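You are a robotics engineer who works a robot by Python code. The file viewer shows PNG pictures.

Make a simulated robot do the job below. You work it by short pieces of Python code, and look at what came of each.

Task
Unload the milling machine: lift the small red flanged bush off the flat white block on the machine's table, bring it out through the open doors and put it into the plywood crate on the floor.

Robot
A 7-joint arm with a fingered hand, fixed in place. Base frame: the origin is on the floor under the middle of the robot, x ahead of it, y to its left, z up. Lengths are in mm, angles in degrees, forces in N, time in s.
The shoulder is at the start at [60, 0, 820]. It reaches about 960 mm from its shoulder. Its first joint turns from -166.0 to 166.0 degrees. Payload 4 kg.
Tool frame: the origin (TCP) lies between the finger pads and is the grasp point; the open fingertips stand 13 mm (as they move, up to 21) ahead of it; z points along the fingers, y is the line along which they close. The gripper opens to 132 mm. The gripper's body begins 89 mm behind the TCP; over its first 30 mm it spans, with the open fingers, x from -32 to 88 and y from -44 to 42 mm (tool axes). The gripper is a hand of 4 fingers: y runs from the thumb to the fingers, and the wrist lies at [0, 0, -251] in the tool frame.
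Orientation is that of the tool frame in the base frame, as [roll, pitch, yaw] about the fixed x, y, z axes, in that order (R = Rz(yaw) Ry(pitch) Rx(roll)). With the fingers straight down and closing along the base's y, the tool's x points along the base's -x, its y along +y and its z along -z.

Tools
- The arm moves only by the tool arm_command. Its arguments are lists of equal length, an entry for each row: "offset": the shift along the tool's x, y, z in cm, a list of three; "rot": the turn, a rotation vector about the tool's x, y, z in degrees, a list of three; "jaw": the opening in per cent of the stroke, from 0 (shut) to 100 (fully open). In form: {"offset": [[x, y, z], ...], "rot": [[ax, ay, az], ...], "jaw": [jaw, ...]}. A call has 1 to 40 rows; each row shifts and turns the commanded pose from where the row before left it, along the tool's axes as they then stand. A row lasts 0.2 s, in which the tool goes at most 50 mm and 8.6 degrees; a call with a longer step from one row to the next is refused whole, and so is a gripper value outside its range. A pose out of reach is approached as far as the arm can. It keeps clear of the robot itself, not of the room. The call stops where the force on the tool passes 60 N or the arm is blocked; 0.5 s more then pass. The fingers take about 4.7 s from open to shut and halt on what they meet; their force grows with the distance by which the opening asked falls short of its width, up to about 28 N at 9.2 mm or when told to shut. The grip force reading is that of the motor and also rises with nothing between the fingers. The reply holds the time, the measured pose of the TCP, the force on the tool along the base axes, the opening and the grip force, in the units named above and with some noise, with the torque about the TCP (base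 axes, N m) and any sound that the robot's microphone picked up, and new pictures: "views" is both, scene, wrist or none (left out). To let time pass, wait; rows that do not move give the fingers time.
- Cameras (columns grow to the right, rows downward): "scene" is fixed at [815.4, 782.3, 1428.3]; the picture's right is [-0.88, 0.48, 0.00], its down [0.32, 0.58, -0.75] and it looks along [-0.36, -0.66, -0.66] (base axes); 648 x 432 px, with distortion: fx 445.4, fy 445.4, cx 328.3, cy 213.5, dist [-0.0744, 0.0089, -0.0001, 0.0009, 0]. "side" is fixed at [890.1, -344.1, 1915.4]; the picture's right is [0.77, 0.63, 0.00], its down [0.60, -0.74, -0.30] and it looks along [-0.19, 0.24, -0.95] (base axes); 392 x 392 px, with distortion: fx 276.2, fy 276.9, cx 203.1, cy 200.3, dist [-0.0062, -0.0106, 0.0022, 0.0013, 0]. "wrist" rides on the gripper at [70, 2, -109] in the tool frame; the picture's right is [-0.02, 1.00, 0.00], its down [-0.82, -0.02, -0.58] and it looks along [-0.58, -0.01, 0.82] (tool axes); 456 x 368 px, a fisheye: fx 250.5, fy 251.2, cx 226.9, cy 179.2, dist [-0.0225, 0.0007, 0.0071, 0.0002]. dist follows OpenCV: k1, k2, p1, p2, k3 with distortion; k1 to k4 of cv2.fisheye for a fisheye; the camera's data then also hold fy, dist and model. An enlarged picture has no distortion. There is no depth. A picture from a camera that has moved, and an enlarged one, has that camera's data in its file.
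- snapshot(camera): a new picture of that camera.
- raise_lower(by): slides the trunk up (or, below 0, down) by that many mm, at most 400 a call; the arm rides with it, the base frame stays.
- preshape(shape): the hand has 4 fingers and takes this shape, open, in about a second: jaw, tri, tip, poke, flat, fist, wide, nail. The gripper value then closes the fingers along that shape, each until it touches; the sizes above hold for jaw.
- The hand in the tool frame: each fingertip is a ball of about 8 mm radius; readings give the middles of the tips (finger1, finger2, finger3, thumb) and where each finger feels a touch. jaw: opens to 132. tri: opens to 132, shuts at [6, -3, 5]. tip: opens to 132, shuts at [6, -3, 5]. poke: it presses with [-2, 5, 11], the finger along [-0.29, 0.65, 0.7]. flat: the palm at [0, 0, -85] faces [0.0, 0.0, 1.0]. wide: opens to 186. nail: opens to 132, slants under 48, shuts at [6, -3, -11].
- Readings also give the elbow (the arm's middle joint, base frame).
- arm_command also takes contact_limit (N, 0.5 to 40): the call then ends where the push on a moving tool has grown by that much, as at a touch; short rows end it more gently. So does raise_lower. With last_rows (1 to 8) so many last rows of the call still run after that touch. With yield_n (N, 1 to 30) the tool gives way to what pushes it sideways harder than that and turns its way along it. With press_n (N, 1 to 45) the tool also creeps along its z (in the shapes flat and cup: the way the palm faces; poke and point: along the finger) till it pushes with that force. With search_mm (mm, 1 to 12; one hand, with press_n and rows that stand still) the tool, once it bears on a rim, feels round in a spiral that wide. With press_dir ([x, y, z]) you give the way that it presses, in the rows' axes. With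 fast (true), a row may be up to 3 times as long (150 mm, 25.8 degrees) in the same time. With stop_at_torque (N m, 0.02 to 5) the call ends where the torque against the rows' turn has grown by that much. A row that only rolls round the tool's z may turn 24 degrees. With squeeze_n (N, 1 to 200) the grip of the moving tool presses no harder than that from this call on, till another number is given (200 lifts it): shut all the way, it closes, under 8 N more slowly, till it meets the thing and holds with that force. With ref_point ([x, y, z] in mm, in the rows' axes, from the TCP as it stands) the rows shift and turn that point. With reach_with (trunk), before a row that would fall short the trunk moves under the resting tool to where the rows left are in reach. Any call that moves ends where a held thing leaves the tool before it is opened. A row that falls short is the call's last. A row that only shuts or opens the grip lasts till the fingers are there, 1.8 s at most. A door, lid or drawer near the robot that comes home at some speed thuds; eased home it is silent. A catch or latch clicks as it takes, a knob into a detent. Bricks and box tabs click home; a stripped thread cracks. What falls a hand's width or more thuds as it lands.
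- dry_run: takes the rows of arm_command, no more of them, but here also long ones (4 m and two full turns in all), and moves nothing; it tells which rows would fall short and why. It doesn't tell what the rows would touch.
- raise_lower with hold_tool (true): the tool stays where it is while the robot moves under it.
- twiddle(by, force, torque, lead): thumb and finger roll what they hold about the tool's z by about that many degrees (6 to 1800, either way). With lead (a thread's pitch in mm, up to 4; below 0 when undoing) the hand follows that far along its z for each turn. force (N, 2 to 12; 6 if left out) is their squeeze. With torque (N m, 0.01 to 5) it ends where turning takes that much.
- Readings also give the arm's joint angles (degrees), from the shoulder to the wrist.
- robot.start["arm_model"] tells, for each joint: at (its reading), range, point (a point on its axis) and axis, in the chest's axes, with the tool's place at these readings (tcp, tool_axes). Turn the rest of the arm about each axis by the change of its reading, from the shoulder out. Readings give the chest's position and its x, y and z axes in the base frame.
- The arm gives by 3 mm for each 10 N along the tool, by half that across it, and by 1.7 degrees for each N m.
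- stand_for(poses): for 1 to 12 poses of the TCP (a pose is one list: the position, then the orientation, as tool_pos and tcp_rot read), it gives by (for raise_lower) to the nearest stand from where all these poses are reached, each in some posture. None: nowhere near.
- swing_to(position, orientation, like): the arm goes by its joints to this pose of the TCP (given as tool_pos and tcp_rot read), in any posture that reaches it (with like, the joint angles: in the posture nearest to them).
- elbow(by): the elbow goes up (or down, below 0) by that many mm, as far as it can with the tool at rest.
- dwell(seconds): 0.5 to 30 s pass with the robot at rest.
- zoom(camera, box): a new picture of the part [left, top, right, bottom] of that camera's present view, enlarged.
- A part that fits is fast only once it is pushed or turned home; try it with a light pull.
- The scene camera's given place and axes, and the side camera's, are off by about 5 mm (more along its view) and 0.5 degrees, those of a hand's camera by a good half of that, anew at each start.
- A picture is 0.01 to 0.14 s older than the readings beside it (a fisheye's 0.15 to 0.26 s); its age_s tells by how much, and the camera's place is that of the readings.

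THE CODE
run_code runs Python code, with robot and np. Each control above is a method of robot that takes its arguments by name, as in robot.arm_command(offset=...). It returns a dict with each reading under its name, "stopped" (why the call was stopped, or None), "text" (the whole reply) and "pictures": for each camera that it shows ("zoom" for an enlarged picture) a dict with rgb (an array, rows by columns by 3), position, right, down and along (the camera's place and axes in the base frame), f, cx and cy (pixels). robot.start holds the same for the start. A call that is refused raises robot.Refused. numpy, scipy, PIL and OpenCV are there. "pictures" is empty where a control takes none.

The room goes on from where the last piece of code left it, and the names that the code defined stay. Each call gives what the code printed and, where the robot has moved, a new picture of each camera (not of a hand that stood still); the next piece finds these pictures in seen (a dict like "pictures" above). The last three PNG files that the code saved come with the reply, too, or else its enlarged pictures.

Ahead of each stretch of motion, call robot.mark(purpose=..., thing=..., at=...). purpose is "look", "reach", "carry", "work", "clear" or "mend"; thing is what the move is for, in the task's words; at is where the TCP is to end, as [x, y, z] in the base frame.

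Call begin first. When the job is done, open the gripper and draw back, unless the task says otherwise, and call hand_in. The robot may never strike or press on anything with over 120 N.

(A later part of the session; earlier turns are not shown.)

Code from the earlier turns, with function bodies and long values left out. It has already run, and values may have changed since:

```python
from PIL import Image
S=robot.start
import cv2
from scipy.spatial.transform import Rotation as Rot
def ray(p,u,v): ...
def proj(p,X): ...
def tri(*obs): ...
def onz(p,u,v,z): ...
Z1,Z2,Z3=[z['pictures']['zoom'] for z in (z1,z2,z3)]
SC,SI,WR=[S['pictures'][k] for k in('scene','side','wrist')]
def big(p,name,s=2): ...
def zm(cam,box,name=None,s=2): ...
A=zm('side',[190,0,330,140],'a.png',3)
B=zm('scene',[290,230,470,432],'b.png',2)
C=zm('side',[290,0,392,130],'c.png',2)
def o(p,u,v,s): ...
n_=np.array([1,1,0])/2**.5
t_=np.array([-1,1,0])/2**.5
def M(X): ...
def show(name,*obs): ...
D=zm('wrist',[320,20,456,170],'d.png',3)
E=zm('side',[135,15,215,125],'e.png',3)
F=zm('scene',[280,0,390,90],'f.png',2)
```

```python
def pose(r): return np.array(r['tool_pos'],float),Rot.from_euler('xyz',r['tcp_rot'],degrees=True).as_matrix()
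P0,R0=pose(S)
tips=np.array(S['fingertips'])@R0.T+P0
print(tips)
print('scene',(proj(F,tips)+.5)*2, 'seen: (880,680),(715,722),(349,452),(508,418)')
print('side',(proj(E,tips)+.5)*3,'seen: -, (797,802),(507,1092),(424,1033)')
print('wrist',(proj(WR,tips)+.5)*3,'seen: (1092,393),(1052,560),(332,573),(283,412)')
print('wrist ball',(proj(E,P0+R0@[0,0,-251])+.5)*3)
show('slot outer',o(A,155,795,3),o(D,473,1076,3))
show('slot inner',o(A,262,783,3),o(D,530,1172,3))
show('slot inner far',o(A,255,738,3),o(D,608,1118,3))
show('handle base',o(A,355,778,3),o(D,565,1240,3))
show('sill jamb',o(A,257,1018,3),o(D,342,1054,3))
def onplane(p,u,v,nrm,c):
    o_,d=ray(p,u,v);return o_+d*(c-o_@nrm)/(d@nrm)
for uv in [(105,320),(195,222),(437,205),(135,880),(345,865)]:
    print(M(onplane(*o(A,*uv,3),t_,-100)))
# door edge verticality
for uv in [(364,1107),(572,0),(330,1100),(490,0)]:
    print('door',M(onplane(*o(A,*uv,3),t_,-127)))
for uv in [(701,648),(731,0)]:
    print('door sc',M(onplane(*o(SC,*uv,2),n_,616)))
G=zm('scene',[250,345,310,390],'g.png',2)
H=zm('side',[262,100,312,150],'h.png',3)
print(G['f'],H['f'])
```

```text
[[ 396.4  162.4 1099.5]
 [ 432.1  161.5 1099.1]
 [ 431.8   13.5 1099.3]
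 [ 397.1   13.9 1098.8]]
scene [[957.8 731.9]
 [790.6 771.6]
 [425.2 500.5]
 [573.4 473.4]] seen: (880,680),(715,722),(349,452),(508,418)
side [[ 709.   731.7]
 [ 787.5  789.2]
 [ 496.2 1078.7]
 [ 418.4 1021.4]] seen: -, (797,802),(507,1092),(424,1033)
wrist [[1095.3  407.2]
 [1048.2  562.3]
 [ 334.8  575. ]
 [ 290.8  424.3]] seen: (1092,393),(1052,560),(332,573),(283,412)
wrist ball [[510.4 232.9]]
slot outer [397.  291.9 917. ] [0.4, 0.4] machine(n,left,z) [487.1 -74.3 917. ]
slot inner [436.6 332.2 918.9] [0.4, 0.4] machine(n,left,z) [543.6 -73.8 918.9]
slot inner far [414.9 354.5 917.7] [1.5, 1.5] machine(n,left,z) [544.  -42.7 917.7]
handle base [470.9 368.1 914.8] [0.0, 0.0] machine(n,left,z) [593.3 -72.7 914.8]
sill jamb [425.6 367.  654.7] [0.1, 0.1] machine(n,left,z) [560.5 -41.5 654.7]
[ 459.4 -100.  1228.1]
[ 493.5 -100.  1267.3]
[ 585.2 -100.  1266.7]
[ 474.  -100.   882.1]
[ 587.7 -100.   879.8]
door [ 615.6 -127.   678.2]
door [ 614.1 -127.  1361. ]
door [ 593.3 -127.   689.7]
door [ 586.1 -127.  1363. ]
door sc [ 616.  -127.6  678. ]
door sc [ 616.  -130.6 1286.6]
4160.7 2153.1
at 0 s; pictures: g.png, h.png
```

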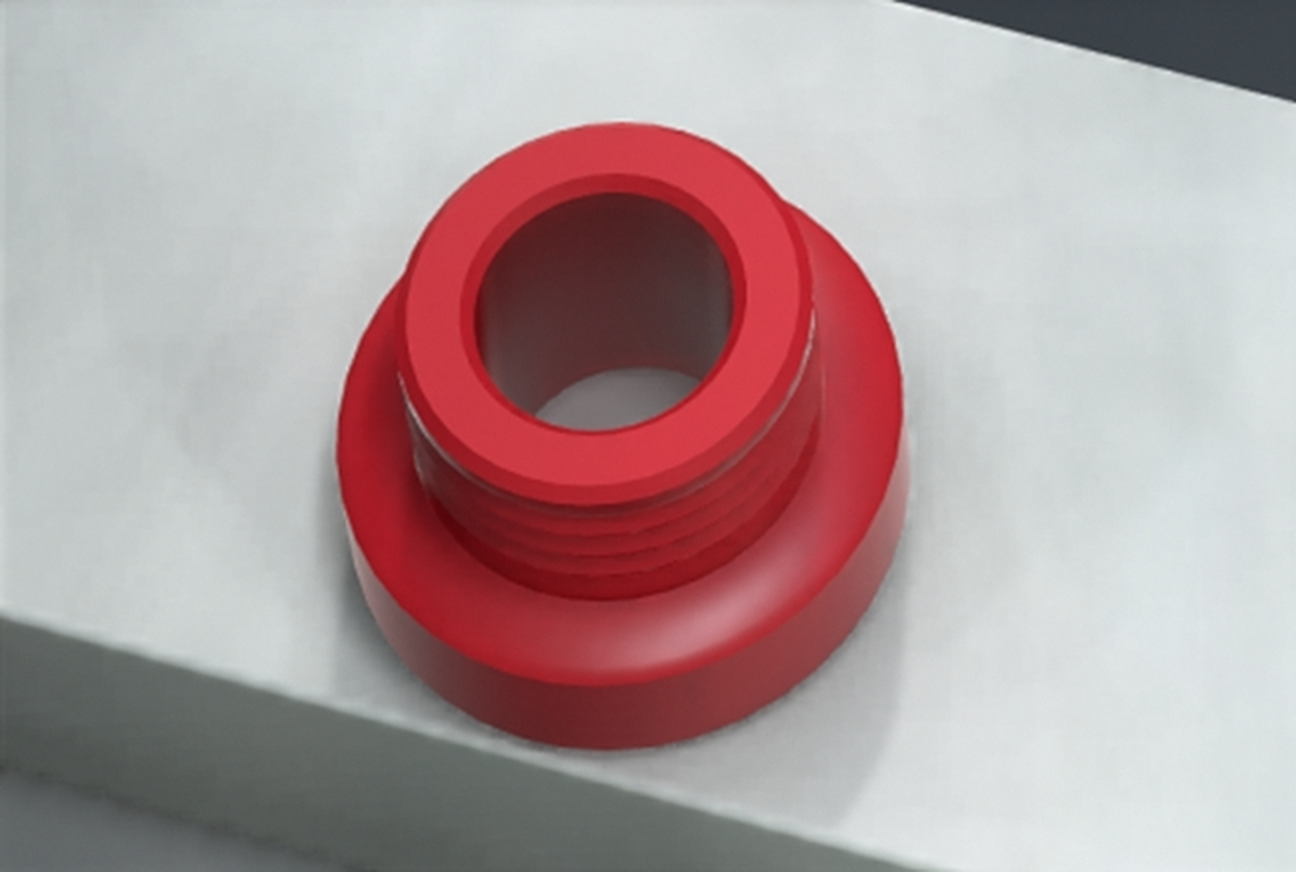

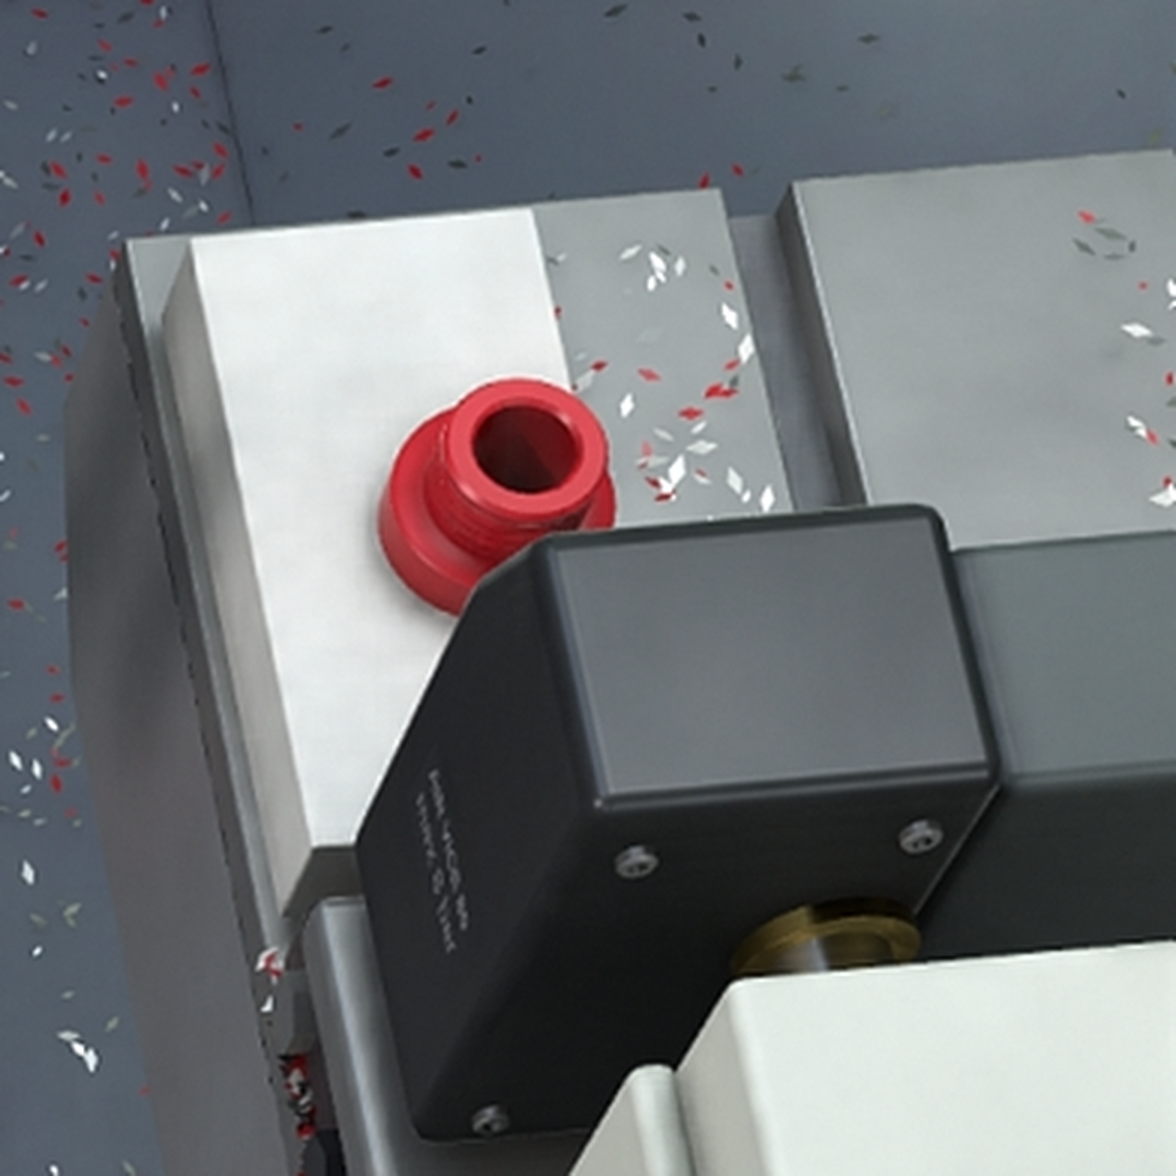

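```python
from scipy.optimize import least_squares
for p in (SC,Z1,B,F,G): p['cam']=0
for p in (SI,Z2,Z3,A,C,E,H): p['cam']=1
for p in (WR,D): p['cam']=2
def corr(p,x):
    k=p['cam'];d=x[6*k:6*k+6]
    Rm=np.stack([p['right'],p['down'],p['along']],1)
    R2=Rm@Rot.from_rotvec(d[3:],degrees=True).as_matrix()
    q=dict(p);q['position']=p['position']+Rm@d[:3];q['right'],q['down'],q['along']=R2.T
    return q
known=[(tips[0],o(F,884,682,2)),(tips[1],o(F,715,722,2)),(tips[2],o(F,349,452,2)),(tips[3],o(F,508,418,2)),
 (tips[1],o(E,797,802,3)),(tips[2],o(E,507,1092,3)),(tips[3],o(E,424,1033,3)),(P0+R0@[0,0,-251],o(E,516,243,3)),
 (tips[0],o(WR,1092,398,3)),(tips[1],o(WR,1052,560,3)),(tips[2],o(WR,332,573,3)),(tips[3],o(WR,283,415,3))]
shared={'bush':[o(G,603,303,2),o(H,528,448,3)],
'bl1':[(Z1,536,172),o(H,191,239,3)],'bl2':[(Z1,484,354),o(H,533,208,3)],'bl3':[(Z1,177,83),o(H,311,846,3)],
'tab':[(Z1,590,215),o(H,126,240,3)],
'door':[o(A,364,1107,3),o(B,517,398,2)],'pipe':[o(A,483,1057,3),o(B,614,692,2)],
'slot1':[o(A,155,795,3),o(D,473,1076,3)],'slot2':[o(A,262,783,3),o(D,530,1172,3)],'jamb':[o(A,257,1018,3),o(D,342,1054,3)],
'ca':[o(SI,305,718,3),o(SC,566,342,2),o(WR,180,120,3)],'cb':[o(SI,532,835,3),o(SC,343,456,2)],
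'cc':[o(SI,410,1073,3),o(SC,244,347,2),o(WR,130,513,3)],'cd':[o(SI,174,934,3),o(SC,447,260,2)],
'caf':[o(SC,577,490,2),o(WR,322,95,3)],'cbf':[o(SI,543,843,3),o(WR,411,331,3)],'disc':[o(SI,496,458,3),o(WR,640,22,3)]}
zfix={'caf':0,'cbf':0}
def BA():
    names=list(shared)
    X0=np.concatenate([np.zeros(18)]+[tri(*shared[k])[0] for k in names])
    def rr(X,ob,x,extra):
        p,u,v=ob;q=corr(p,x);o_,d=ray(q,u,v);e=X-o_;L=e@d
        sig=np.hypot(extra,L*0.7/p['f'])
        return (e-L*d)/sig
    def f(x):
        r=[]
        for k,s in enumerate((1,1,.6)):
            r+=list(x[6*k:6*k+3]/(s*np.array([4,4,7])))+list(x[6*k+3:6*k+6]/(.5*s))
        for X,ob in known: r+=list(rr(X,ob,x,1.2))
        P={k:x[18+3*i:21+3*i] for i,k in enumerate(names)}
        for k in names:
            for ob in shared[k]: r+=list(rr(P[k],ob,x,.5))
            if k in zfix: r.append((P[k][2]-zfix[k])/3)
        r+=[(P['bl1'][2]-P['bl2'][2])/.5,(P['bl1'][2]-P['bl3'][2])/.5]
        r+=[(P['ca'][2]-P[k][2])/1 for k in('cb','cc','cd')]
        return np.array(r)
    s=least_squares(f,X0,loss='soft_l1')
    print('cost',s.cost);print(np.round(s.x[:18].reshape(3,6),2).tolist())
    P={k:s.x[18+3*i:21+3*i] for i,k in enumerate(names)}
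    for k in names: print(k,P[k],M(P[k]))
    return s.x[:18],P
cx_,PT=BA()
def c_(ob): return (corr(ob[0],cx_),ob[1],ob[2])
for nm,a,b in [('k1',o(H,540,537,3),o(SC,449,558,2)),('k2',o(H,935,508,3),o(SC,405,641,2)),('k3',o(H,995,775,3),o(SC,331,622,2)),('k4',o(H,597,805,3),o(SC,381,545,2))]:
    show(nm,c_(a),c_(b))
Gc=corr(G,cx_);Hc=corr(H,cx_)
bt=PT['bush'];zb=PT['bl1'][2]
def circ(c,r,z):
    a=np.linspace(0,2*np.pi,60);return np.stack([c[0]+r*np.cos(a),c[1]+r*np.sin(a),np.full(60,z)],1)
def draw(p,curves,name,s):
    im=cv2.resize(p['rgb'],None,fx=s,fy=s,interpolation=cv2.INTER_CUBIC)
    for cv in curves: cv2.polylines(im,[np.int32((proj(p,cv)+.5)*s)],False,(0,255,0),1)
    Image.fromarray(im).save(name)
cs=[circ(bt,15,bt[2]),circ(bt,22.5,zb),circ(bt,22.5,zb+12)]
draw(Gc,cs,'g.png',2);draw(Hc,cs,'h.png',3)
```

```text
cost 10.93003662566315
[[5.45, -2.52, 3.33, -0.71, 0.51, 0.34], [0.71, -1.32, -2.41, 0.06, -0.17, -0.02], [0.86, 1.53, 0.6, 0.29, -0.09, 0.03]]
bush [708.5 454.2 841.1] [ 822.2 -179.8  841.1]
bl1 [623.6 472.7 812.9] [ 775.2 -106.7  812.9]
bl2 [672.4 522.4 812.8] [ 844.9 -106.1  812.8]
bl3 [722.4 374.2 812.8] [ 775.4 -246.2  812.8]
tab [606.8 484.1 785.9] [771.4 -86.7 785.9]
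door [516.6 353.3 665.6] [ 615.1 -115.5  665.6]
pipe [534.3 471.4 597.9] [711.1 -44.4 597.9]
slot1 [396.  287.7 924.9] [483.5 -76.6 924.9]
slot2 [435.  328.3 925.3] [539.8 -75.4 925.3]
jamb [423.5 362.8 663.5] [556.  -42.9 663.5]
ca [ 289.7 -497.5  417.5] [-147.  -556.7  417.5]
cb [ 744.3 -390.7  417.6] [ 250.  -802.6  417.6]
cc [ 834.4 -792.4  417.4] [   29.7 -1150.4   417.4]
cd [ 384.8 -897.   417.5] [-362.2 -906.4  417.5]
caf [ 287.7 -506.3    1. ] [-154.6 -561.5    1. ]
cbf [ 735.7 -399.8    0.1] [ 237.5 -802.9    0.1]
disc [294.4  57.6 605.7] [ 248.9 -167.4  605.7]
k1 [738.5 362.2 947.1] [0.6, 0.6] machine(n,left,z) [ 778.3 -266.1  947.1]
k2 [787.5 412.4 944.6] [0.0, 0.0] machine(n,left,z) [ 848.4 -265.2  944.6]
k3 [825.4 374.3 944.6] [0.9, 0.9] machine(n,left,z) [ 848.3 -319.   944.6]
k4 [776.3 325.6 945.4] [1.2, 1.2] machine(n,left,z) [ 779.2 -318.7  945.4]
at 0 s; pictures: g.png, h.png
```

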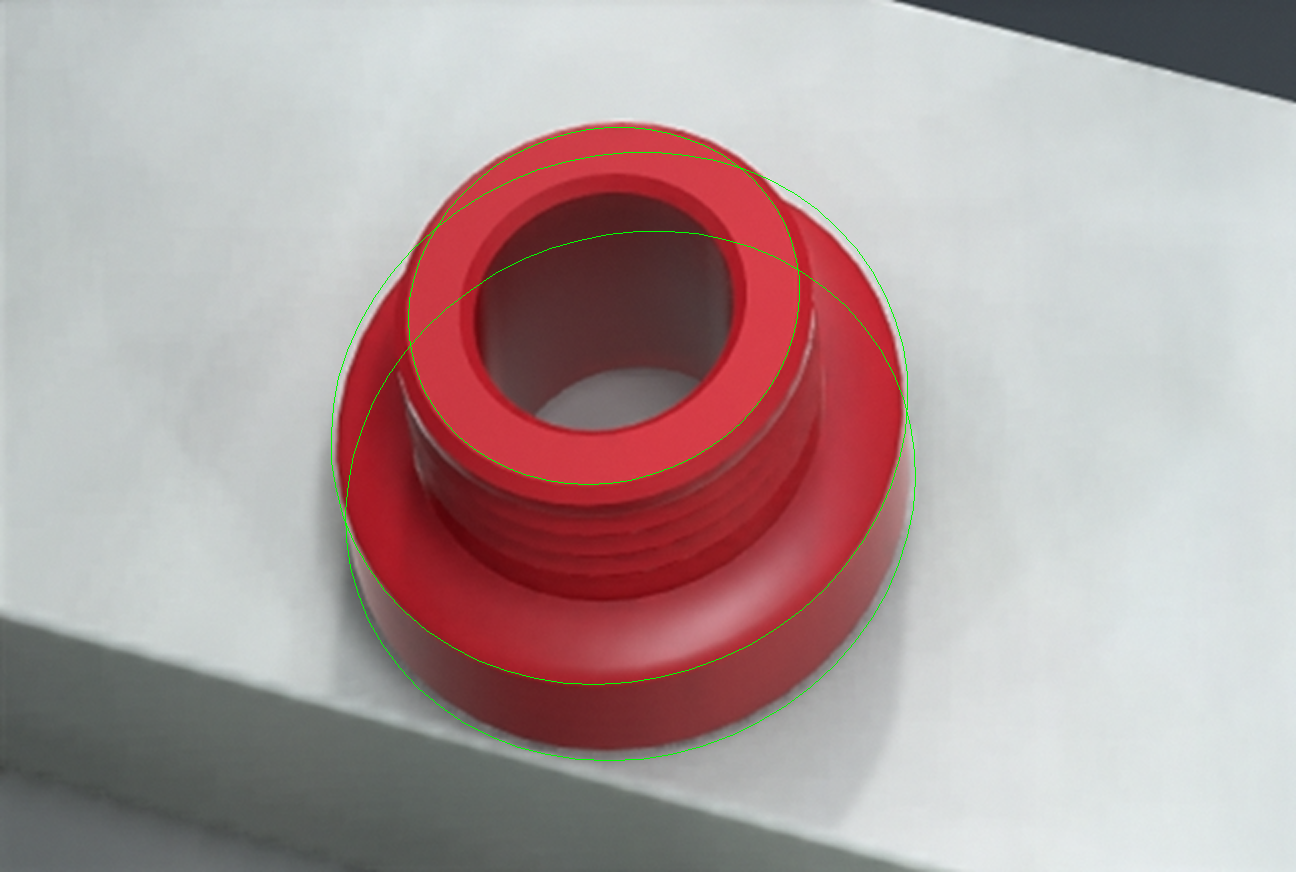

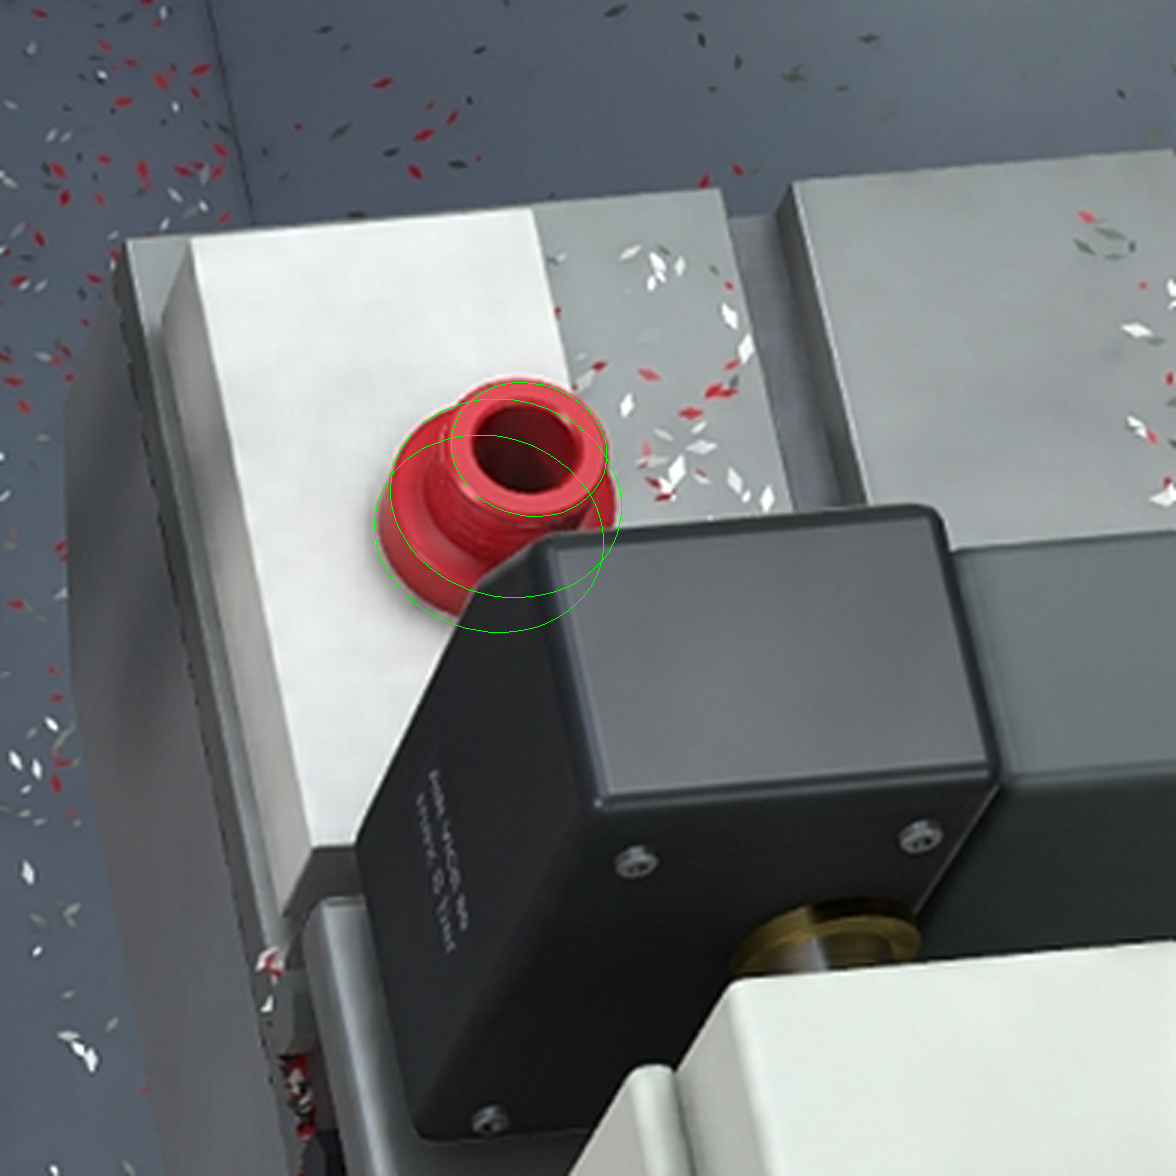

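```python
I=zm('side',[52,232,188,364],'i.png',3);I['cam']=1
J=zm('scene',[110,120,300,280],'j.png',2);J['cam']=0
K=zm('wrist',[0,25,145,178],'k.png',3);K['cam']=2
```

```text
at 0 s; pictures: i.png, j.png, k.png
```

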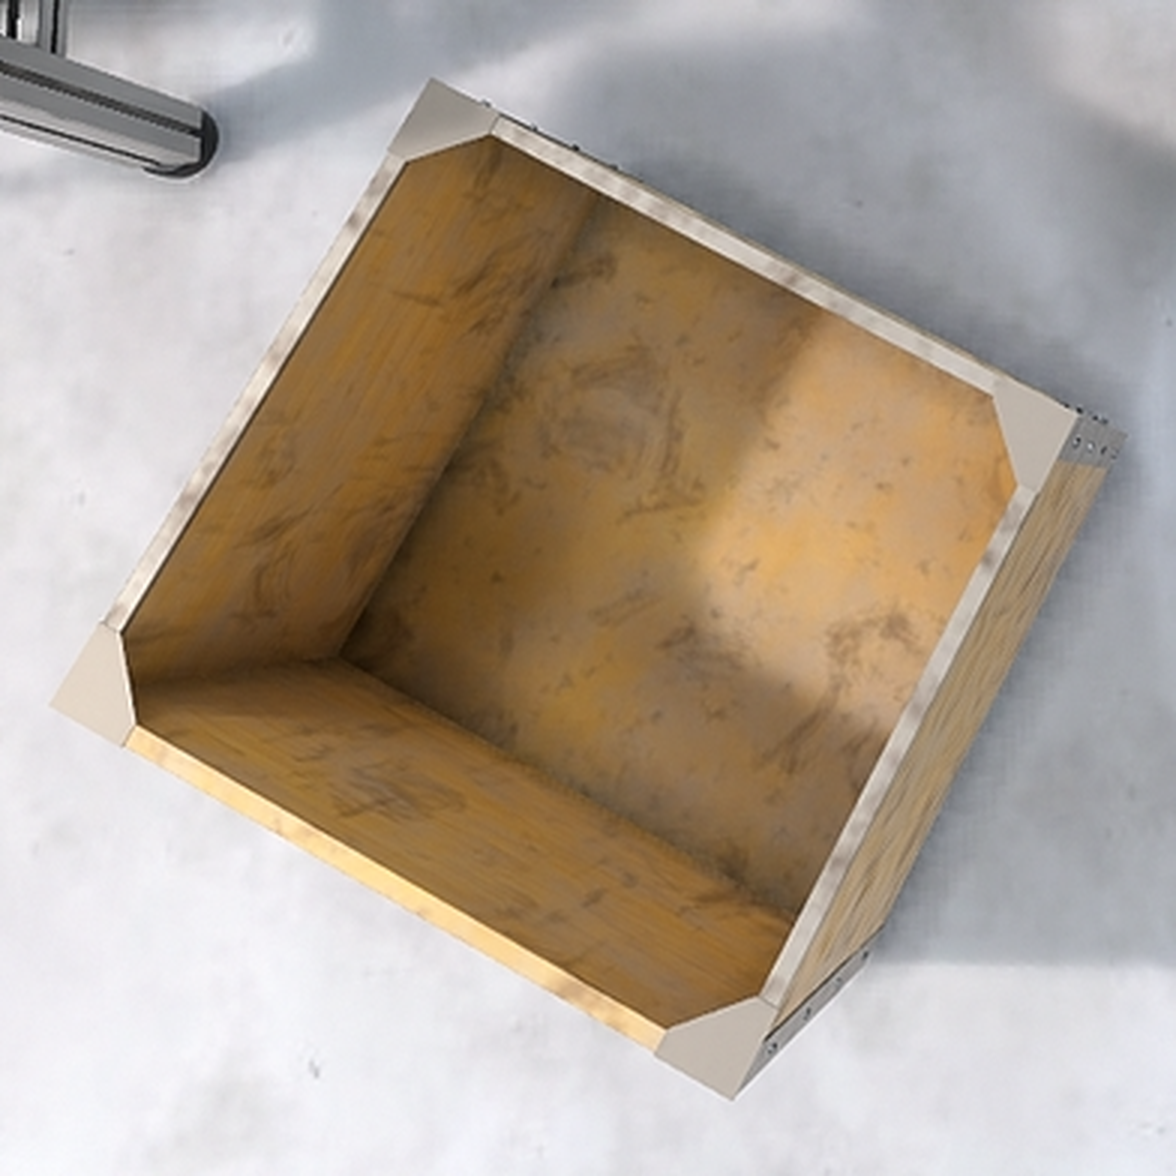

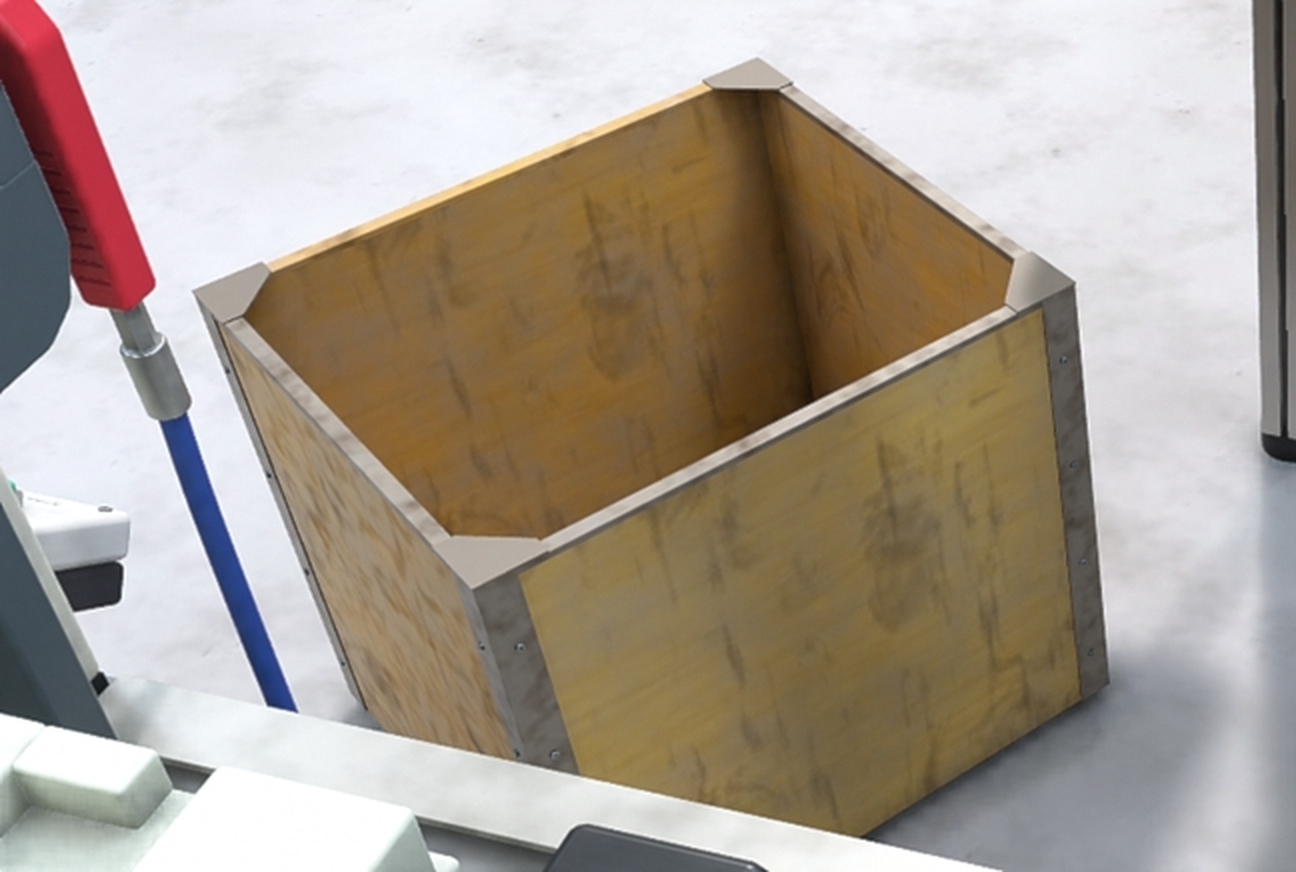

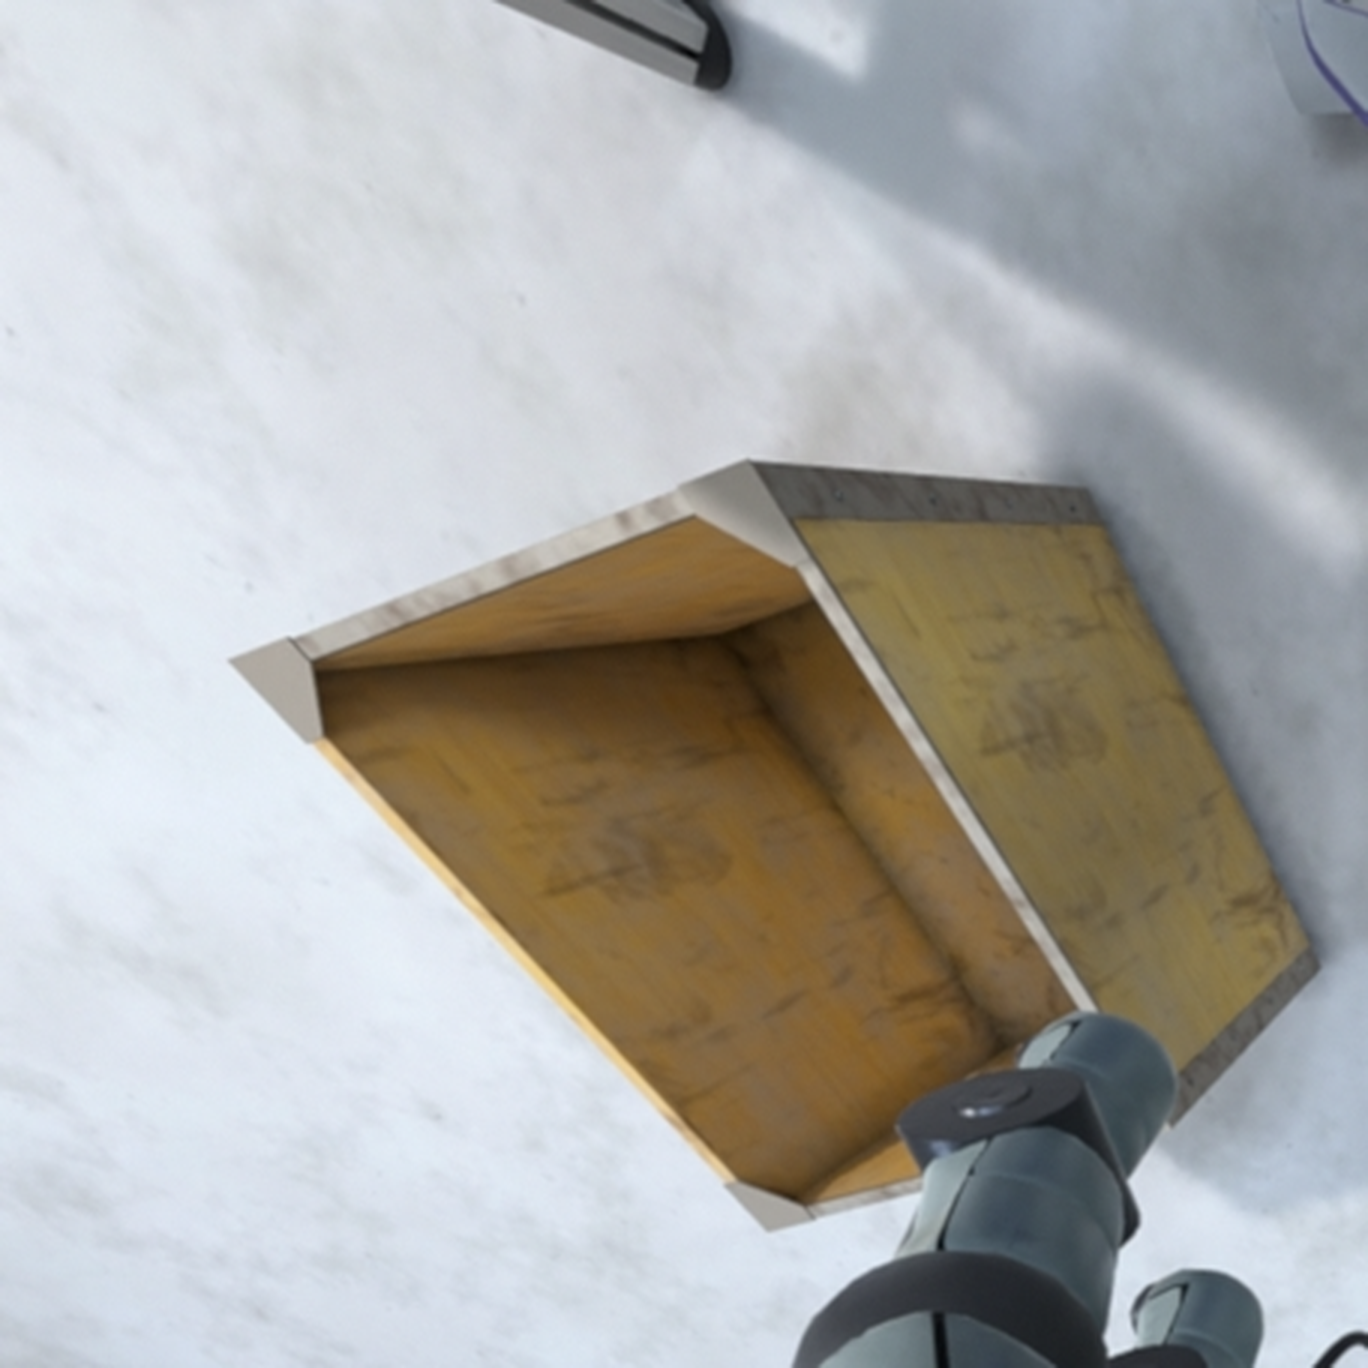

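```python
shared.update({'ca':[o(I,432,78,3),o(J,1075,282,2),o(K,750,459,3)],'cb':[o(I,1078,418,3),o(J,471,588,2)],
'cc':[o(I,732,1101,3),o(J,192,291,2),o(K,771,1232,3)],'cd':[o(I,49,706,3),o(J,757,57,2),o(K,228,660,3)],
'caf':[o(J,1110,683,2),o(K,1088,489,3)],'cbf':[o(I,1128,433,3),o(K,1321,966,3)],'cin':[o(I,339,656,3),o(K,722,635,3)]})
cx_,PT=BA()
AM=S['arm_model'];q0=np.array(AM['at']);AX=np.array(AM['axis']);AX/=np.linalg.norm(AX,axis=1)[:,None];AP=np.array(AM['point']);RG=np.array(AM['range'])
def fk(q,h):
    R=np.eye(3);t=np.array([0,0,h],float);pts=[]
    for i in range(7):
        pts.append(R@AP[i]+t)
        Ri=Rot.from_rotvec(AX[i]*(q[i]-q0[i]),degrees=True).as_matrix()
        t=t+R@(AP[i]-Ri@AP[i]);R=R@Ri
    return R@np.array(AM['tcp'])+t,R@np.array(AM['tool_axes']).T,np.array(pts)
print(fk(q0,820))
for j4 in (2,10,20,30,58):
    q=q0.copy();q[3]=j4;pts=fk(q,820)[2];print(j4,np.linalg.norm(pts[5]-pts[1]))
print(fk(np.zeros(7),820))
show('conv corner',c_(o(F,265,712,2)),c_(o(SI,142,668,3)))
show('conv foot',c_(o(SC,647,402,2)),c_(o(SI,218,738,3)))
```

```text
cost 10.032253207390962
[[5.7, -2.08, 2.66, -0.7, 0.48, 0.39], [1.4, -1.26, -4.09, 0.03, -0.19, -0.04], [0.57, 1.21, 0.81, 0.17, -0.03, 0.11]]
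bush [709.  454.4 841. ] [ 822.6 -180.   841. ]
bl1 [624.  472.9 812.7] [ 775.7 -106.9  812.7]
bl2 [672.9 522.6 812.7] [ 845.4 -106.3  812.7]
bl3 [722.9 374.3 812.7] [ 775.8 -246.5  812.7]
tab [607.2 484.3 785.7] [771.9 -86.9 785.7]
door [517.  353.3 665.2] [ 615.4 -115.8  665.2]
pipe [534.8 471.4 597.4] [711.5 -44.8 597.4]
slot1 [396.5 287.4 925.5] [483.6 -77.2 925.5]
slot2 [435.5 328.1 925.9] [539.9 -76.  925.9]
jamb [424.4 362.1 664.9] [556.2 -44.1 664.9]
ca [ 288.4 -498.4  416.8] [-148.5 -556.4  416.8]
cb [ 745.7 -393.8  416.8] [ 248.9 -805.8  416.8]
cc [ 839.4 -797.2  416.6] [   29.8 -1157.2   416.6]
cd [ 383.  -903.8  416.7] [-368.3 -910.   416.7]
caf [ 286.2 -502.5    1. ] [-152.9 -557.7    1. ]
cbf [ 743.2 -392.3    0.7] [ 248.1 -802.9    0.7]
disc [295.3  58.1 604.8] [ 249.9 -167.7  604.8]
cin [ 393.4 -887.2   29.6] [-349.2 -905.5   29.6]
(array([ 414.3,   86.9, 1104.8]), array([[-1., -0.,  0.],
       [-0.,  1.,  0.],
       [-0.,  0., -1.]]), array([[  59.9,    0. ,  654.6],
       [  59.9,    0. ,  820.2],
       [  72.9,    2.1,  930.3],
       [ 139.4,   16.6, 1182.7],
       [ 217. ,   36.1, 1261.4],
       [ 414.2,   86.9, 1356.2],
       [ 414.2,   86.9, 1286.2]]))
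2 701.1654159413264
10 703.8513281878351
20 702.4014242645435
30 695.6223927162544
58 648.8886013893166
(array([  59.7,   -0.2, 1771.6]), array([[ 0., -1., -0.],
       [ 1.,  0., -0.],
       [ 0., -0.,  1.]]), array([[  59.9,    0. ,  654.6],
       [  59.9,   -0. ,  820.2],
       [  59.8,   -0. ,  931.1],
       [  97.3,   -0. , 1189.8],
       [  59.7,   -0.1, 1295.5],
       [  59.7,   -0.1, 1520.2],
       [  59.7,   -0.1, 1590.2]]))
conv corner [ 190.7 -562.4  761.6] [2.4, 2.4] machine(n,left,z) [-262.8 -532.6  761.6]
conv foot [   0.1 -704.3   -3.2] [0.9, 0.9] machine(n,left,z) [-498.  -498.1   -3.2]
at 0 s; pictures: none, as the robot has not moved
```

```python
from scipy.spatial.transform import Slerp
from scipy.interpolate import CubicSpline
def Bm(n,t,z): return n*n_+t*t_+np.array([0,0,z])
Rdown=np.diag([-1.,1,-1])
def Rtool(head,tilt): return (Rot.from_euler('z',head,degrees=True)*Rot.from_euler('y',-tilt,degrees=True)).as_matrix()@Rdown
def ease(N,a=.25):
    u=(np.arange(N)+.5)/N;w=np.minimum(1,np.minimum(u,1-u)/a);w=np.sin(w*np.pi/2);return np.cumsum(w)/w.sum()
def bez(Ps,s):
    Ps=[np.array(p,float) for p in Ps]
    while len(Ps)>1: Ps=[a*(1-s)+b*s for a,b in zip(Ps[:-1],Ps[1:])]
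    return Ps[0]
def rows(cur,poses,jaws):
    p,R=cur;off=[];rot=[]
    for p2,R2 in poses:
        off.append((R.T@(p2-p)/10).tolist());rot.append(Rot.from_matrix(R.T@R2).as_rotvec(degrees=True).tolist());p,R=p2,R2
    if np.isscalar(jaws): jaws=[jaws]*len(off)
    print('rows',len(off),'max step',round(np.linalg.norm(off,axis=1).max()*10,1),round(np.linalg.norm(rot,axis=1).max(),1))
    return dict(offset=off,rot=rot,jaw=[float(j) for j in jaws])
def ik(p,R,q,h,j3=None):
    def f(x):
        a,b,_=fk(x,h)
        r=list(a-p)+list(Rot.from_matrix(b.T@R).as_rotvec(degrees=True)*4)+list((x-q)*.01)
        if j3 is not None: r.append((x[2]-j3)*.2)
        return r
    s=least_squares(f,np.clip(q,RG[:,0]+.01,RG[:,1]-.01),bounds=(RG[:,0],RG[:,1]));return s.x,np.linalg.norm(s.fun[:6])
def spheres(q,h,w):
    p,R,pts=fk(q,h);out=[]
    for s in np.linspace(0,1,10): out.append(('upper',pts[1]*(1-s)+pts[3]*s,55))
    for s in np.linspace(0,1,4): out.append(('fore',pts[3]*(1-s)+pts[4]*s,50))
    for s in np.linspace(0,1,16): out.append(('fore',pts[4]*(1-s)+pts[5]*s,44))
    for z in np.linspace(-251,-140,6): out.append(('wrist',p+R@[0,0,z],38))
    for x in(-14,14):
        for y in(-24,24):
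            for z in(-125,-100): out.append(('palm',p+R@[x,y,z],22))
    out.append(('cam',p+R@[75,2,-115],25));out.append(('box',p+R@[-40,0,-125],20))
    for x in(-18,18):
        for sg in(-1,1):
            for y,z,r in((w/2+8,5,8),(w/2+10,-18,11),(max(w/2+2,44),-45,13),(36,-70,12)): out.append(('fing',p+R@[x,sg*y,z],r))
    return out
BOX={'door':([585,-116,660],[616,400,1900]),'handle':([462,-78,840],[590,-40,1280]),'black':([770,-325,786],[920,-264,948]),
'vise':([760,-560,786],[920,-320,950]),'table':([770,-800,650],[1100,-86,786]),'block':([775,-247,786],[846,-106,813]),'sill':([540,-900,0],[630,400,668]),
'rdoor':([450,-1200,600],[616,-700,1900]),'disc':([170,-250,400],[560,-90,610]),'conv':([-1500,-680,550],[-255,-120,800]),'spindle':([750,-560,1180],[1100,-280,1900])}
def clear(q,h,w):
    res={}
    for nm,c,r in spheres(q,h,w):
        m=M(c)
        for k,(lo,hi) in BOX.items():
            d=np.linalg.norm(np.maximum(0,np.maximum(np.array(lo)-m,m-np.array(hi))))-r
            if k not in res or d<res[k][0]: res[k]=(round(d),nm)
    return {k:v for k,v in res.items() if v[0]<70}
HEAD,TILT=59,45
Rg=Rtool(HEAD,TILT)
PIN=np.array([18,0,5.])
pinch=PT['bush']+[0,0,-7.5]
Pg=pinch-Rg@PIN
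Ppre=Pg-Rg[:,2]*55+[0,0,10]
print(Pg,Ppre,M(Pg),M(Ppre))
cur=(P0.copy(),R0.copy())
sl=Slerp([0,1],Rot.from_matrix([R0,Rg]))
N=20
path=[(bez([P0,Bm(520,-265,1060),Ppre-Rg[:,2]*110+Bm(-30,-15,0),Ppre],s),sl(min(1,1-(1-min(s,1))**1.4)).as_matrix()) for s in ease(N)]
jaws=np.maximum(44,100-4.2*np.arange(1,N+1))
for j3 in (None,-25,25):
    q=q0.copy();print('j3',j3)
    for i,((p,R),j) in enumerate(list(zip(path,jaws))+[((Pg,Rg),44)]):
        q,e=ik(p,R,q,820,j3)
        if j3 is None or i>=18: print(i,M(p),q,round(e,1),M(fk(q,820)[2][3]),clear(q,820,j*1.32))
cmd=rows(cur,path,jaws)
print(robot.dry_run(**rows(cur,path+[(Pg,Rg)],list(jaws)+[44]))['text'])
```

```text
[713.7 462.3 849.8] [693.7 429.  898.7] [ 831.6 -177.8  849.8] [ 793.8 -187.2  898.7]
j3 None
0 [ 359.9 -232.  1102.9] [ -9.4   7.1   5.7  58.3  -0.6 114.  -75.8] 0.0 [ 111.6  -87.4 1182.4] {}
1 [ 373.6 -234.5 1099.1] [ -9.6   7.7   6.1  58.4  -0.2 111.7 -77.3] 0.0 [ 114.8  -89.1 1181.5] {}
2 [ 395.  -237.7 1092.8] [ -9.8   8.5   6.7  58.7   0.5 107.9 -79.6] 0.0 [ 119.6  -91.5 1180.2] {}
3 [ 421.8 -240.7 1084.3] [-10.1   9.6   7.5  59.4   1.3 103.  -82.5] 0.0 [ 125.4  -94.5 1178.5] {}
4 [ 451.5 -242.7 1074.2] [-10.3  10.7   8.3  60.3   2.3  97.4 -85.7] 0.0 [ 131.9  -97.7 1176.5] {}
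5 [ 481.3 -243.3 1063.3] [-10.6  12.    9.3  61.5   3.3  91.8 -89. ] 0.0 [ 138.8 -101.2 1174.1] {}
6 [ 510.9 -242.6 1051.7] [-10.8  13.4  10.3  62.6   4.4  86.2 -92.4] 0.0 [ 146.4 -105.  1171.3] {}
7 [ 540.  -240.9 1039.7] [-11.   14.9  11.3  63.6   5.4  80.7 -95.9] 0.0 [ 154.9 -109.4 1167.8] {}
8 [ 568.7 -238.1 1027.1] [-11.2  16.7  12.4  64.4   6.3  75.4 -99.3] 0.0 [ 164.5 -114.3 1163.6] {'door': (63, 'fing')}
9 [ 596.8 -234.5 1014. ] [ -11.5   18.8   13.6   64.9    7.3   70.4 -102.8] 0.0 [ 175.2 -119.8 1158.4] {'door': (57, 'fing')}
10 [ 624.2 -230.1 1000.6] [ -11.7   21.1   14.9   65.1    8.1   65.7 -106.3] 0.0 [ 187.  -125.8 1152.1] {'door': (57, 'fing')}
11 [ 650.9 -225.1  986.9] [ -12.    23.6   16.2   64.9    8.8   61.4 -109.8] 0.0 [ 199.9 -132.2 1144.4] {'door': (54, 'fing')}
12 [ 676.7 -219.6  973. ] [ -12.4   26.4   17.5   64.3    9.3   57.5 -113.1] 0.0 [ 213.8 -138.7 1135.4] {'door': (53, 'fing')}
13 [ 701.6 -213.7  958.8] [ -12.8   29.4   18.8   63.2    9.7   54.1 -116.2] 0.0 [ 228.5 -145.1 1124.8] {'door': (58, 'fing'), 'black': (45, 'fing')}
14 [ 725.5 -207.5  944.5] [ -13.4   32.6   20.    61.7    9.9   51.2 -119.1] 0.0 [ 243.9 -151.1 1112.7] {'door': (63, 'palm'), 'black': (24, 'fing'), 'vise': (69, 'fing')}
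15 [ 747.9 -201.2  930.3] [ -14.2   35.9   21.1   59.6    9.9   48.9 -121.7] 0.0 [ 259.6 -156.  1099.3] {'door': (66, 'palm'), 'black': (18, 'fing'), 'vise': (65, 'fing')}
16 [ 767.2 -195.5  917.5] [ -15.2   38.9   21.8   57.3    9.7   47.3 -123.5] 0.0 [ 274.1 -159.3 1085.9] {'black': (15, 'fing'), 'vise': (64, 'fing')}
17 [ 781.8 -191.   907.4] [ -16.1   41.4   22.1   55.2    9.4   46.4 -124.6] 0.0 [ 285.9 -160.7 1074.6] {'door': (66, 'fore'), 'black': (13, 'fing'), 'vise': (64, 'fing')}
18 [ 790.8 -188.2  900.9] [ -16.9   43.    22.    53.5    9.1   46.1 -124.9] 0.0 [ 293.6 -160.8 1066.9] {'door': (63, 'fore'), 'black': (12, 'fing'), 'vise': (65, 'fing'), 'block': (64, 'fing')}
19 [ 793.8 -187.2  898.7] [ -17.2   43.6   22.    52.9    8.9   46.1 -124.9] 0.0 [ 296.4 -160.6 1064.1] {'door': (62, 'fore'), 'black': (12, 'fing'), 'vise': (66, 'fing'), 'block': (61, 'fing')}
20 [ 831.6 -177.8  849.8] [ -21.1   51.7   20.5   45.5    7.5   44.7 -124.1] 0.0 [ 332.9 -156.6 1021.6] {'door': (47, 'fore'), 'handle': (59, 'fore'), 'black': (20, 'fing'), 'table': (40, 'fing'), 'block': (13, 'fing')}
j3 -25
18 [ 790.8 -188.2  900.9] [ -38.2   43.4  -25.    53.5   51.4   54.4 -143.1] 0.0 [ 317.   -91.3 1065.5] {'door': (44, 'fore'), 'handle': (18, 'fore'), 'black': (12, 'fing'), 'vise': (65, 'fing'), 'block': (64, 'fing')}
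19 [ 793.8 -187.2  898.7] [ -38.2   44.   -25.    52.9   51.6   54.3 -143. ] 0.0 [ 319.4  -91.5 1062.7] {'door': (42, 'fore'), 'handle': (16, 'fore'), 'black': (12, 'fing'), 'vise': (66, 'fing'), 'block': (61, 'fing')}
20 [ 831.6 -177.8  849.8] [ -38.2   52.3  -25.    45.5   53.3   52.3 -141.4] 0.0 [ 351.3  -95.  1019.6] {'door': (21, 'fore'), 'handle': (1, 'fore'), 'black': (20, 'fing'), 'table': (40, 'fing'), 'block': (13, 'fing')}
j3 25
18 [ 790.8 -188.2  900.9] [ -15.6   43.4   25.    53.5    6.1   46.  -123.5] 0.0 [ 292.7 -165.3 1065.5] {'door': (64, 'fore'), 'black': (12, 'fing'), 'vise': (65, 'fing'), 'block': (64, 'fing')}
19 [ 793.8 -187.2  898.7] [ -15.9   44.    25.    52.9    5.9   46.  -123.4] 0.0 [ 295.5 -165.2 1062.7] {'door': (63, 'fore'), 'black': (12, 'fing'), 'vise': (66, 'fing'), 'block': (61, 'fing')}
20 [ 831.6 -177.8  849.8] [ -19.5   52.3   25.    45.6    2.5   44.6 -121.9] 0.0 [ 331.7 -162.8 1019.6] {'door': (50, 'fore'), 'handle': (65, 'fore'), 'black': (20, 'fing'), 'table': (40, 'fing'), 'block': (13, 'fing')}
rows 20 max step 31.8 5.7
rows 21 max step 62.5 5.7
every row is in reach
fingertips at the last pose, as now bent (base frame): [[645.0, 493.0, 834.0], [658.0, 514.0, 860.0], [785.0, 438.0, 860.0], [772.0, 417.0, 834.0]]
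at 0 s; pictures: scene, wrist, side
```

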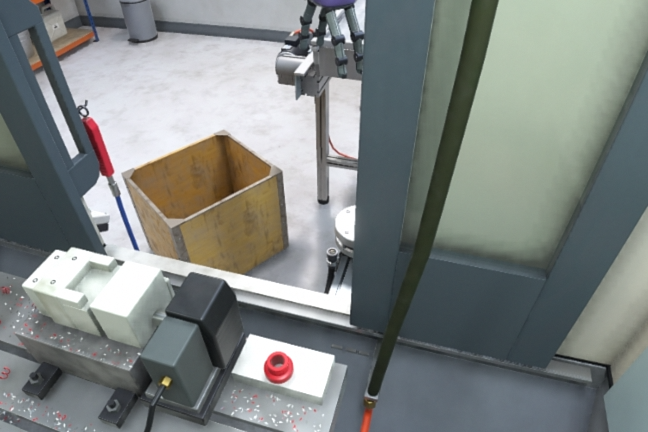

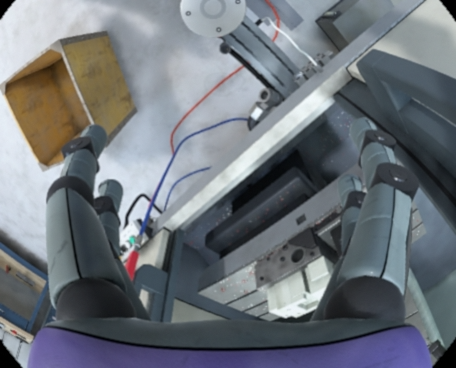

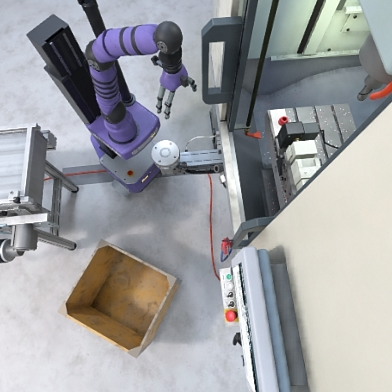

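```python
HEAD=57;Rg=Rtool(HEAD,TILT);Pg=pinch-Rg@PIN
Ppre=Bm(758,-186,918)
sl=Slerp([0,1],Rot.from_matrix([R0,Rg]))
N=18
path=[(bez([P0,Bm(500,-262,1065),Bm(660,-207,1005),Ppre],s),sl(min(1,1-(1-min(s,1))**1.4)).as_matrix()) for s in ease(N)]
jaws=np.maximum(44,100-4.4*np.arange(1,N+1))
q=q0.copy();worst=99
for i,((p,R),j) in enumerate(zip(path,jaws)):
    q,e=ik(p,R,q,820,0);c=clear(q,820,j*1.32);worst=min([worst]+[v[0] for v in c.values()])
print(worst,c)
assert worst>15
def rep(r):
    print({k:v for k,v in r.items() if k not in('pictures','text','chest axes')})
robot.mark(purpose='reach',thing='small red flanged bush',at=Pg.round().tolist())
r=robot.arm_command(**rows(cur,path,jaws));cur=path[-1];rep(r)
print(cur[0],clear(np.array(r['joint angles']),r['chest position'][2],r['width']))
L1=zm('scene',[215,215,385,400],'l1.png',2);L1['cam']=0
L2=zm('side',[245,70,325,150],'l2.png',3);L2['cam']=1
W1=robot.snapshot(camera='wrist')['pictures']['wrist'];W1['cam']=2;big(W1,'w1.png',3)
r1=r
```

```text
27 {'door': (56, 'palm'), 'handle': (55, 'fore'), 'black': (27, 'fing')}
rows 18 max step 31.8 6.2
{'stopped': None, 'time_s': 4.2, 'tool_pos': [663.4, 408.1, 919.0], 'tcp_rot': [-179.9, 45.0, -122.6], 'wrist_force': [-0.6, -0.6, -0.7], 'moment': [0.0, 0.0, 0.0], 'width': 57.7, 'gripper_force': 0.1, 'shape': 'jaw', 'fingertips': [[18.1, 37.0, 4.7], [-17.7, 37.2, 4.6], [-17.3, -37.2, 4.5], [18.6, -37.0, 5.2]], 'joint angles': [-14.6, 35.3, 22.4, 64.1, 10.7, 42.5, -124.1], 'elbow': [289.4, 75.5, 1102.1], "joints allow a turn about the tool's z of": [320.0, -80.0], 'trunk travel left (down, up)': [-265.0, 325.0], 'chest position': [-0.0, 0.3, 819.2]}
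[667.5 404.5 918. ] {'door': (53, 'palm'), 'black': (31, 'fing')}
at 4 s; pictures: scene, wrist, side, l1.png, l2.png, w1.png
```

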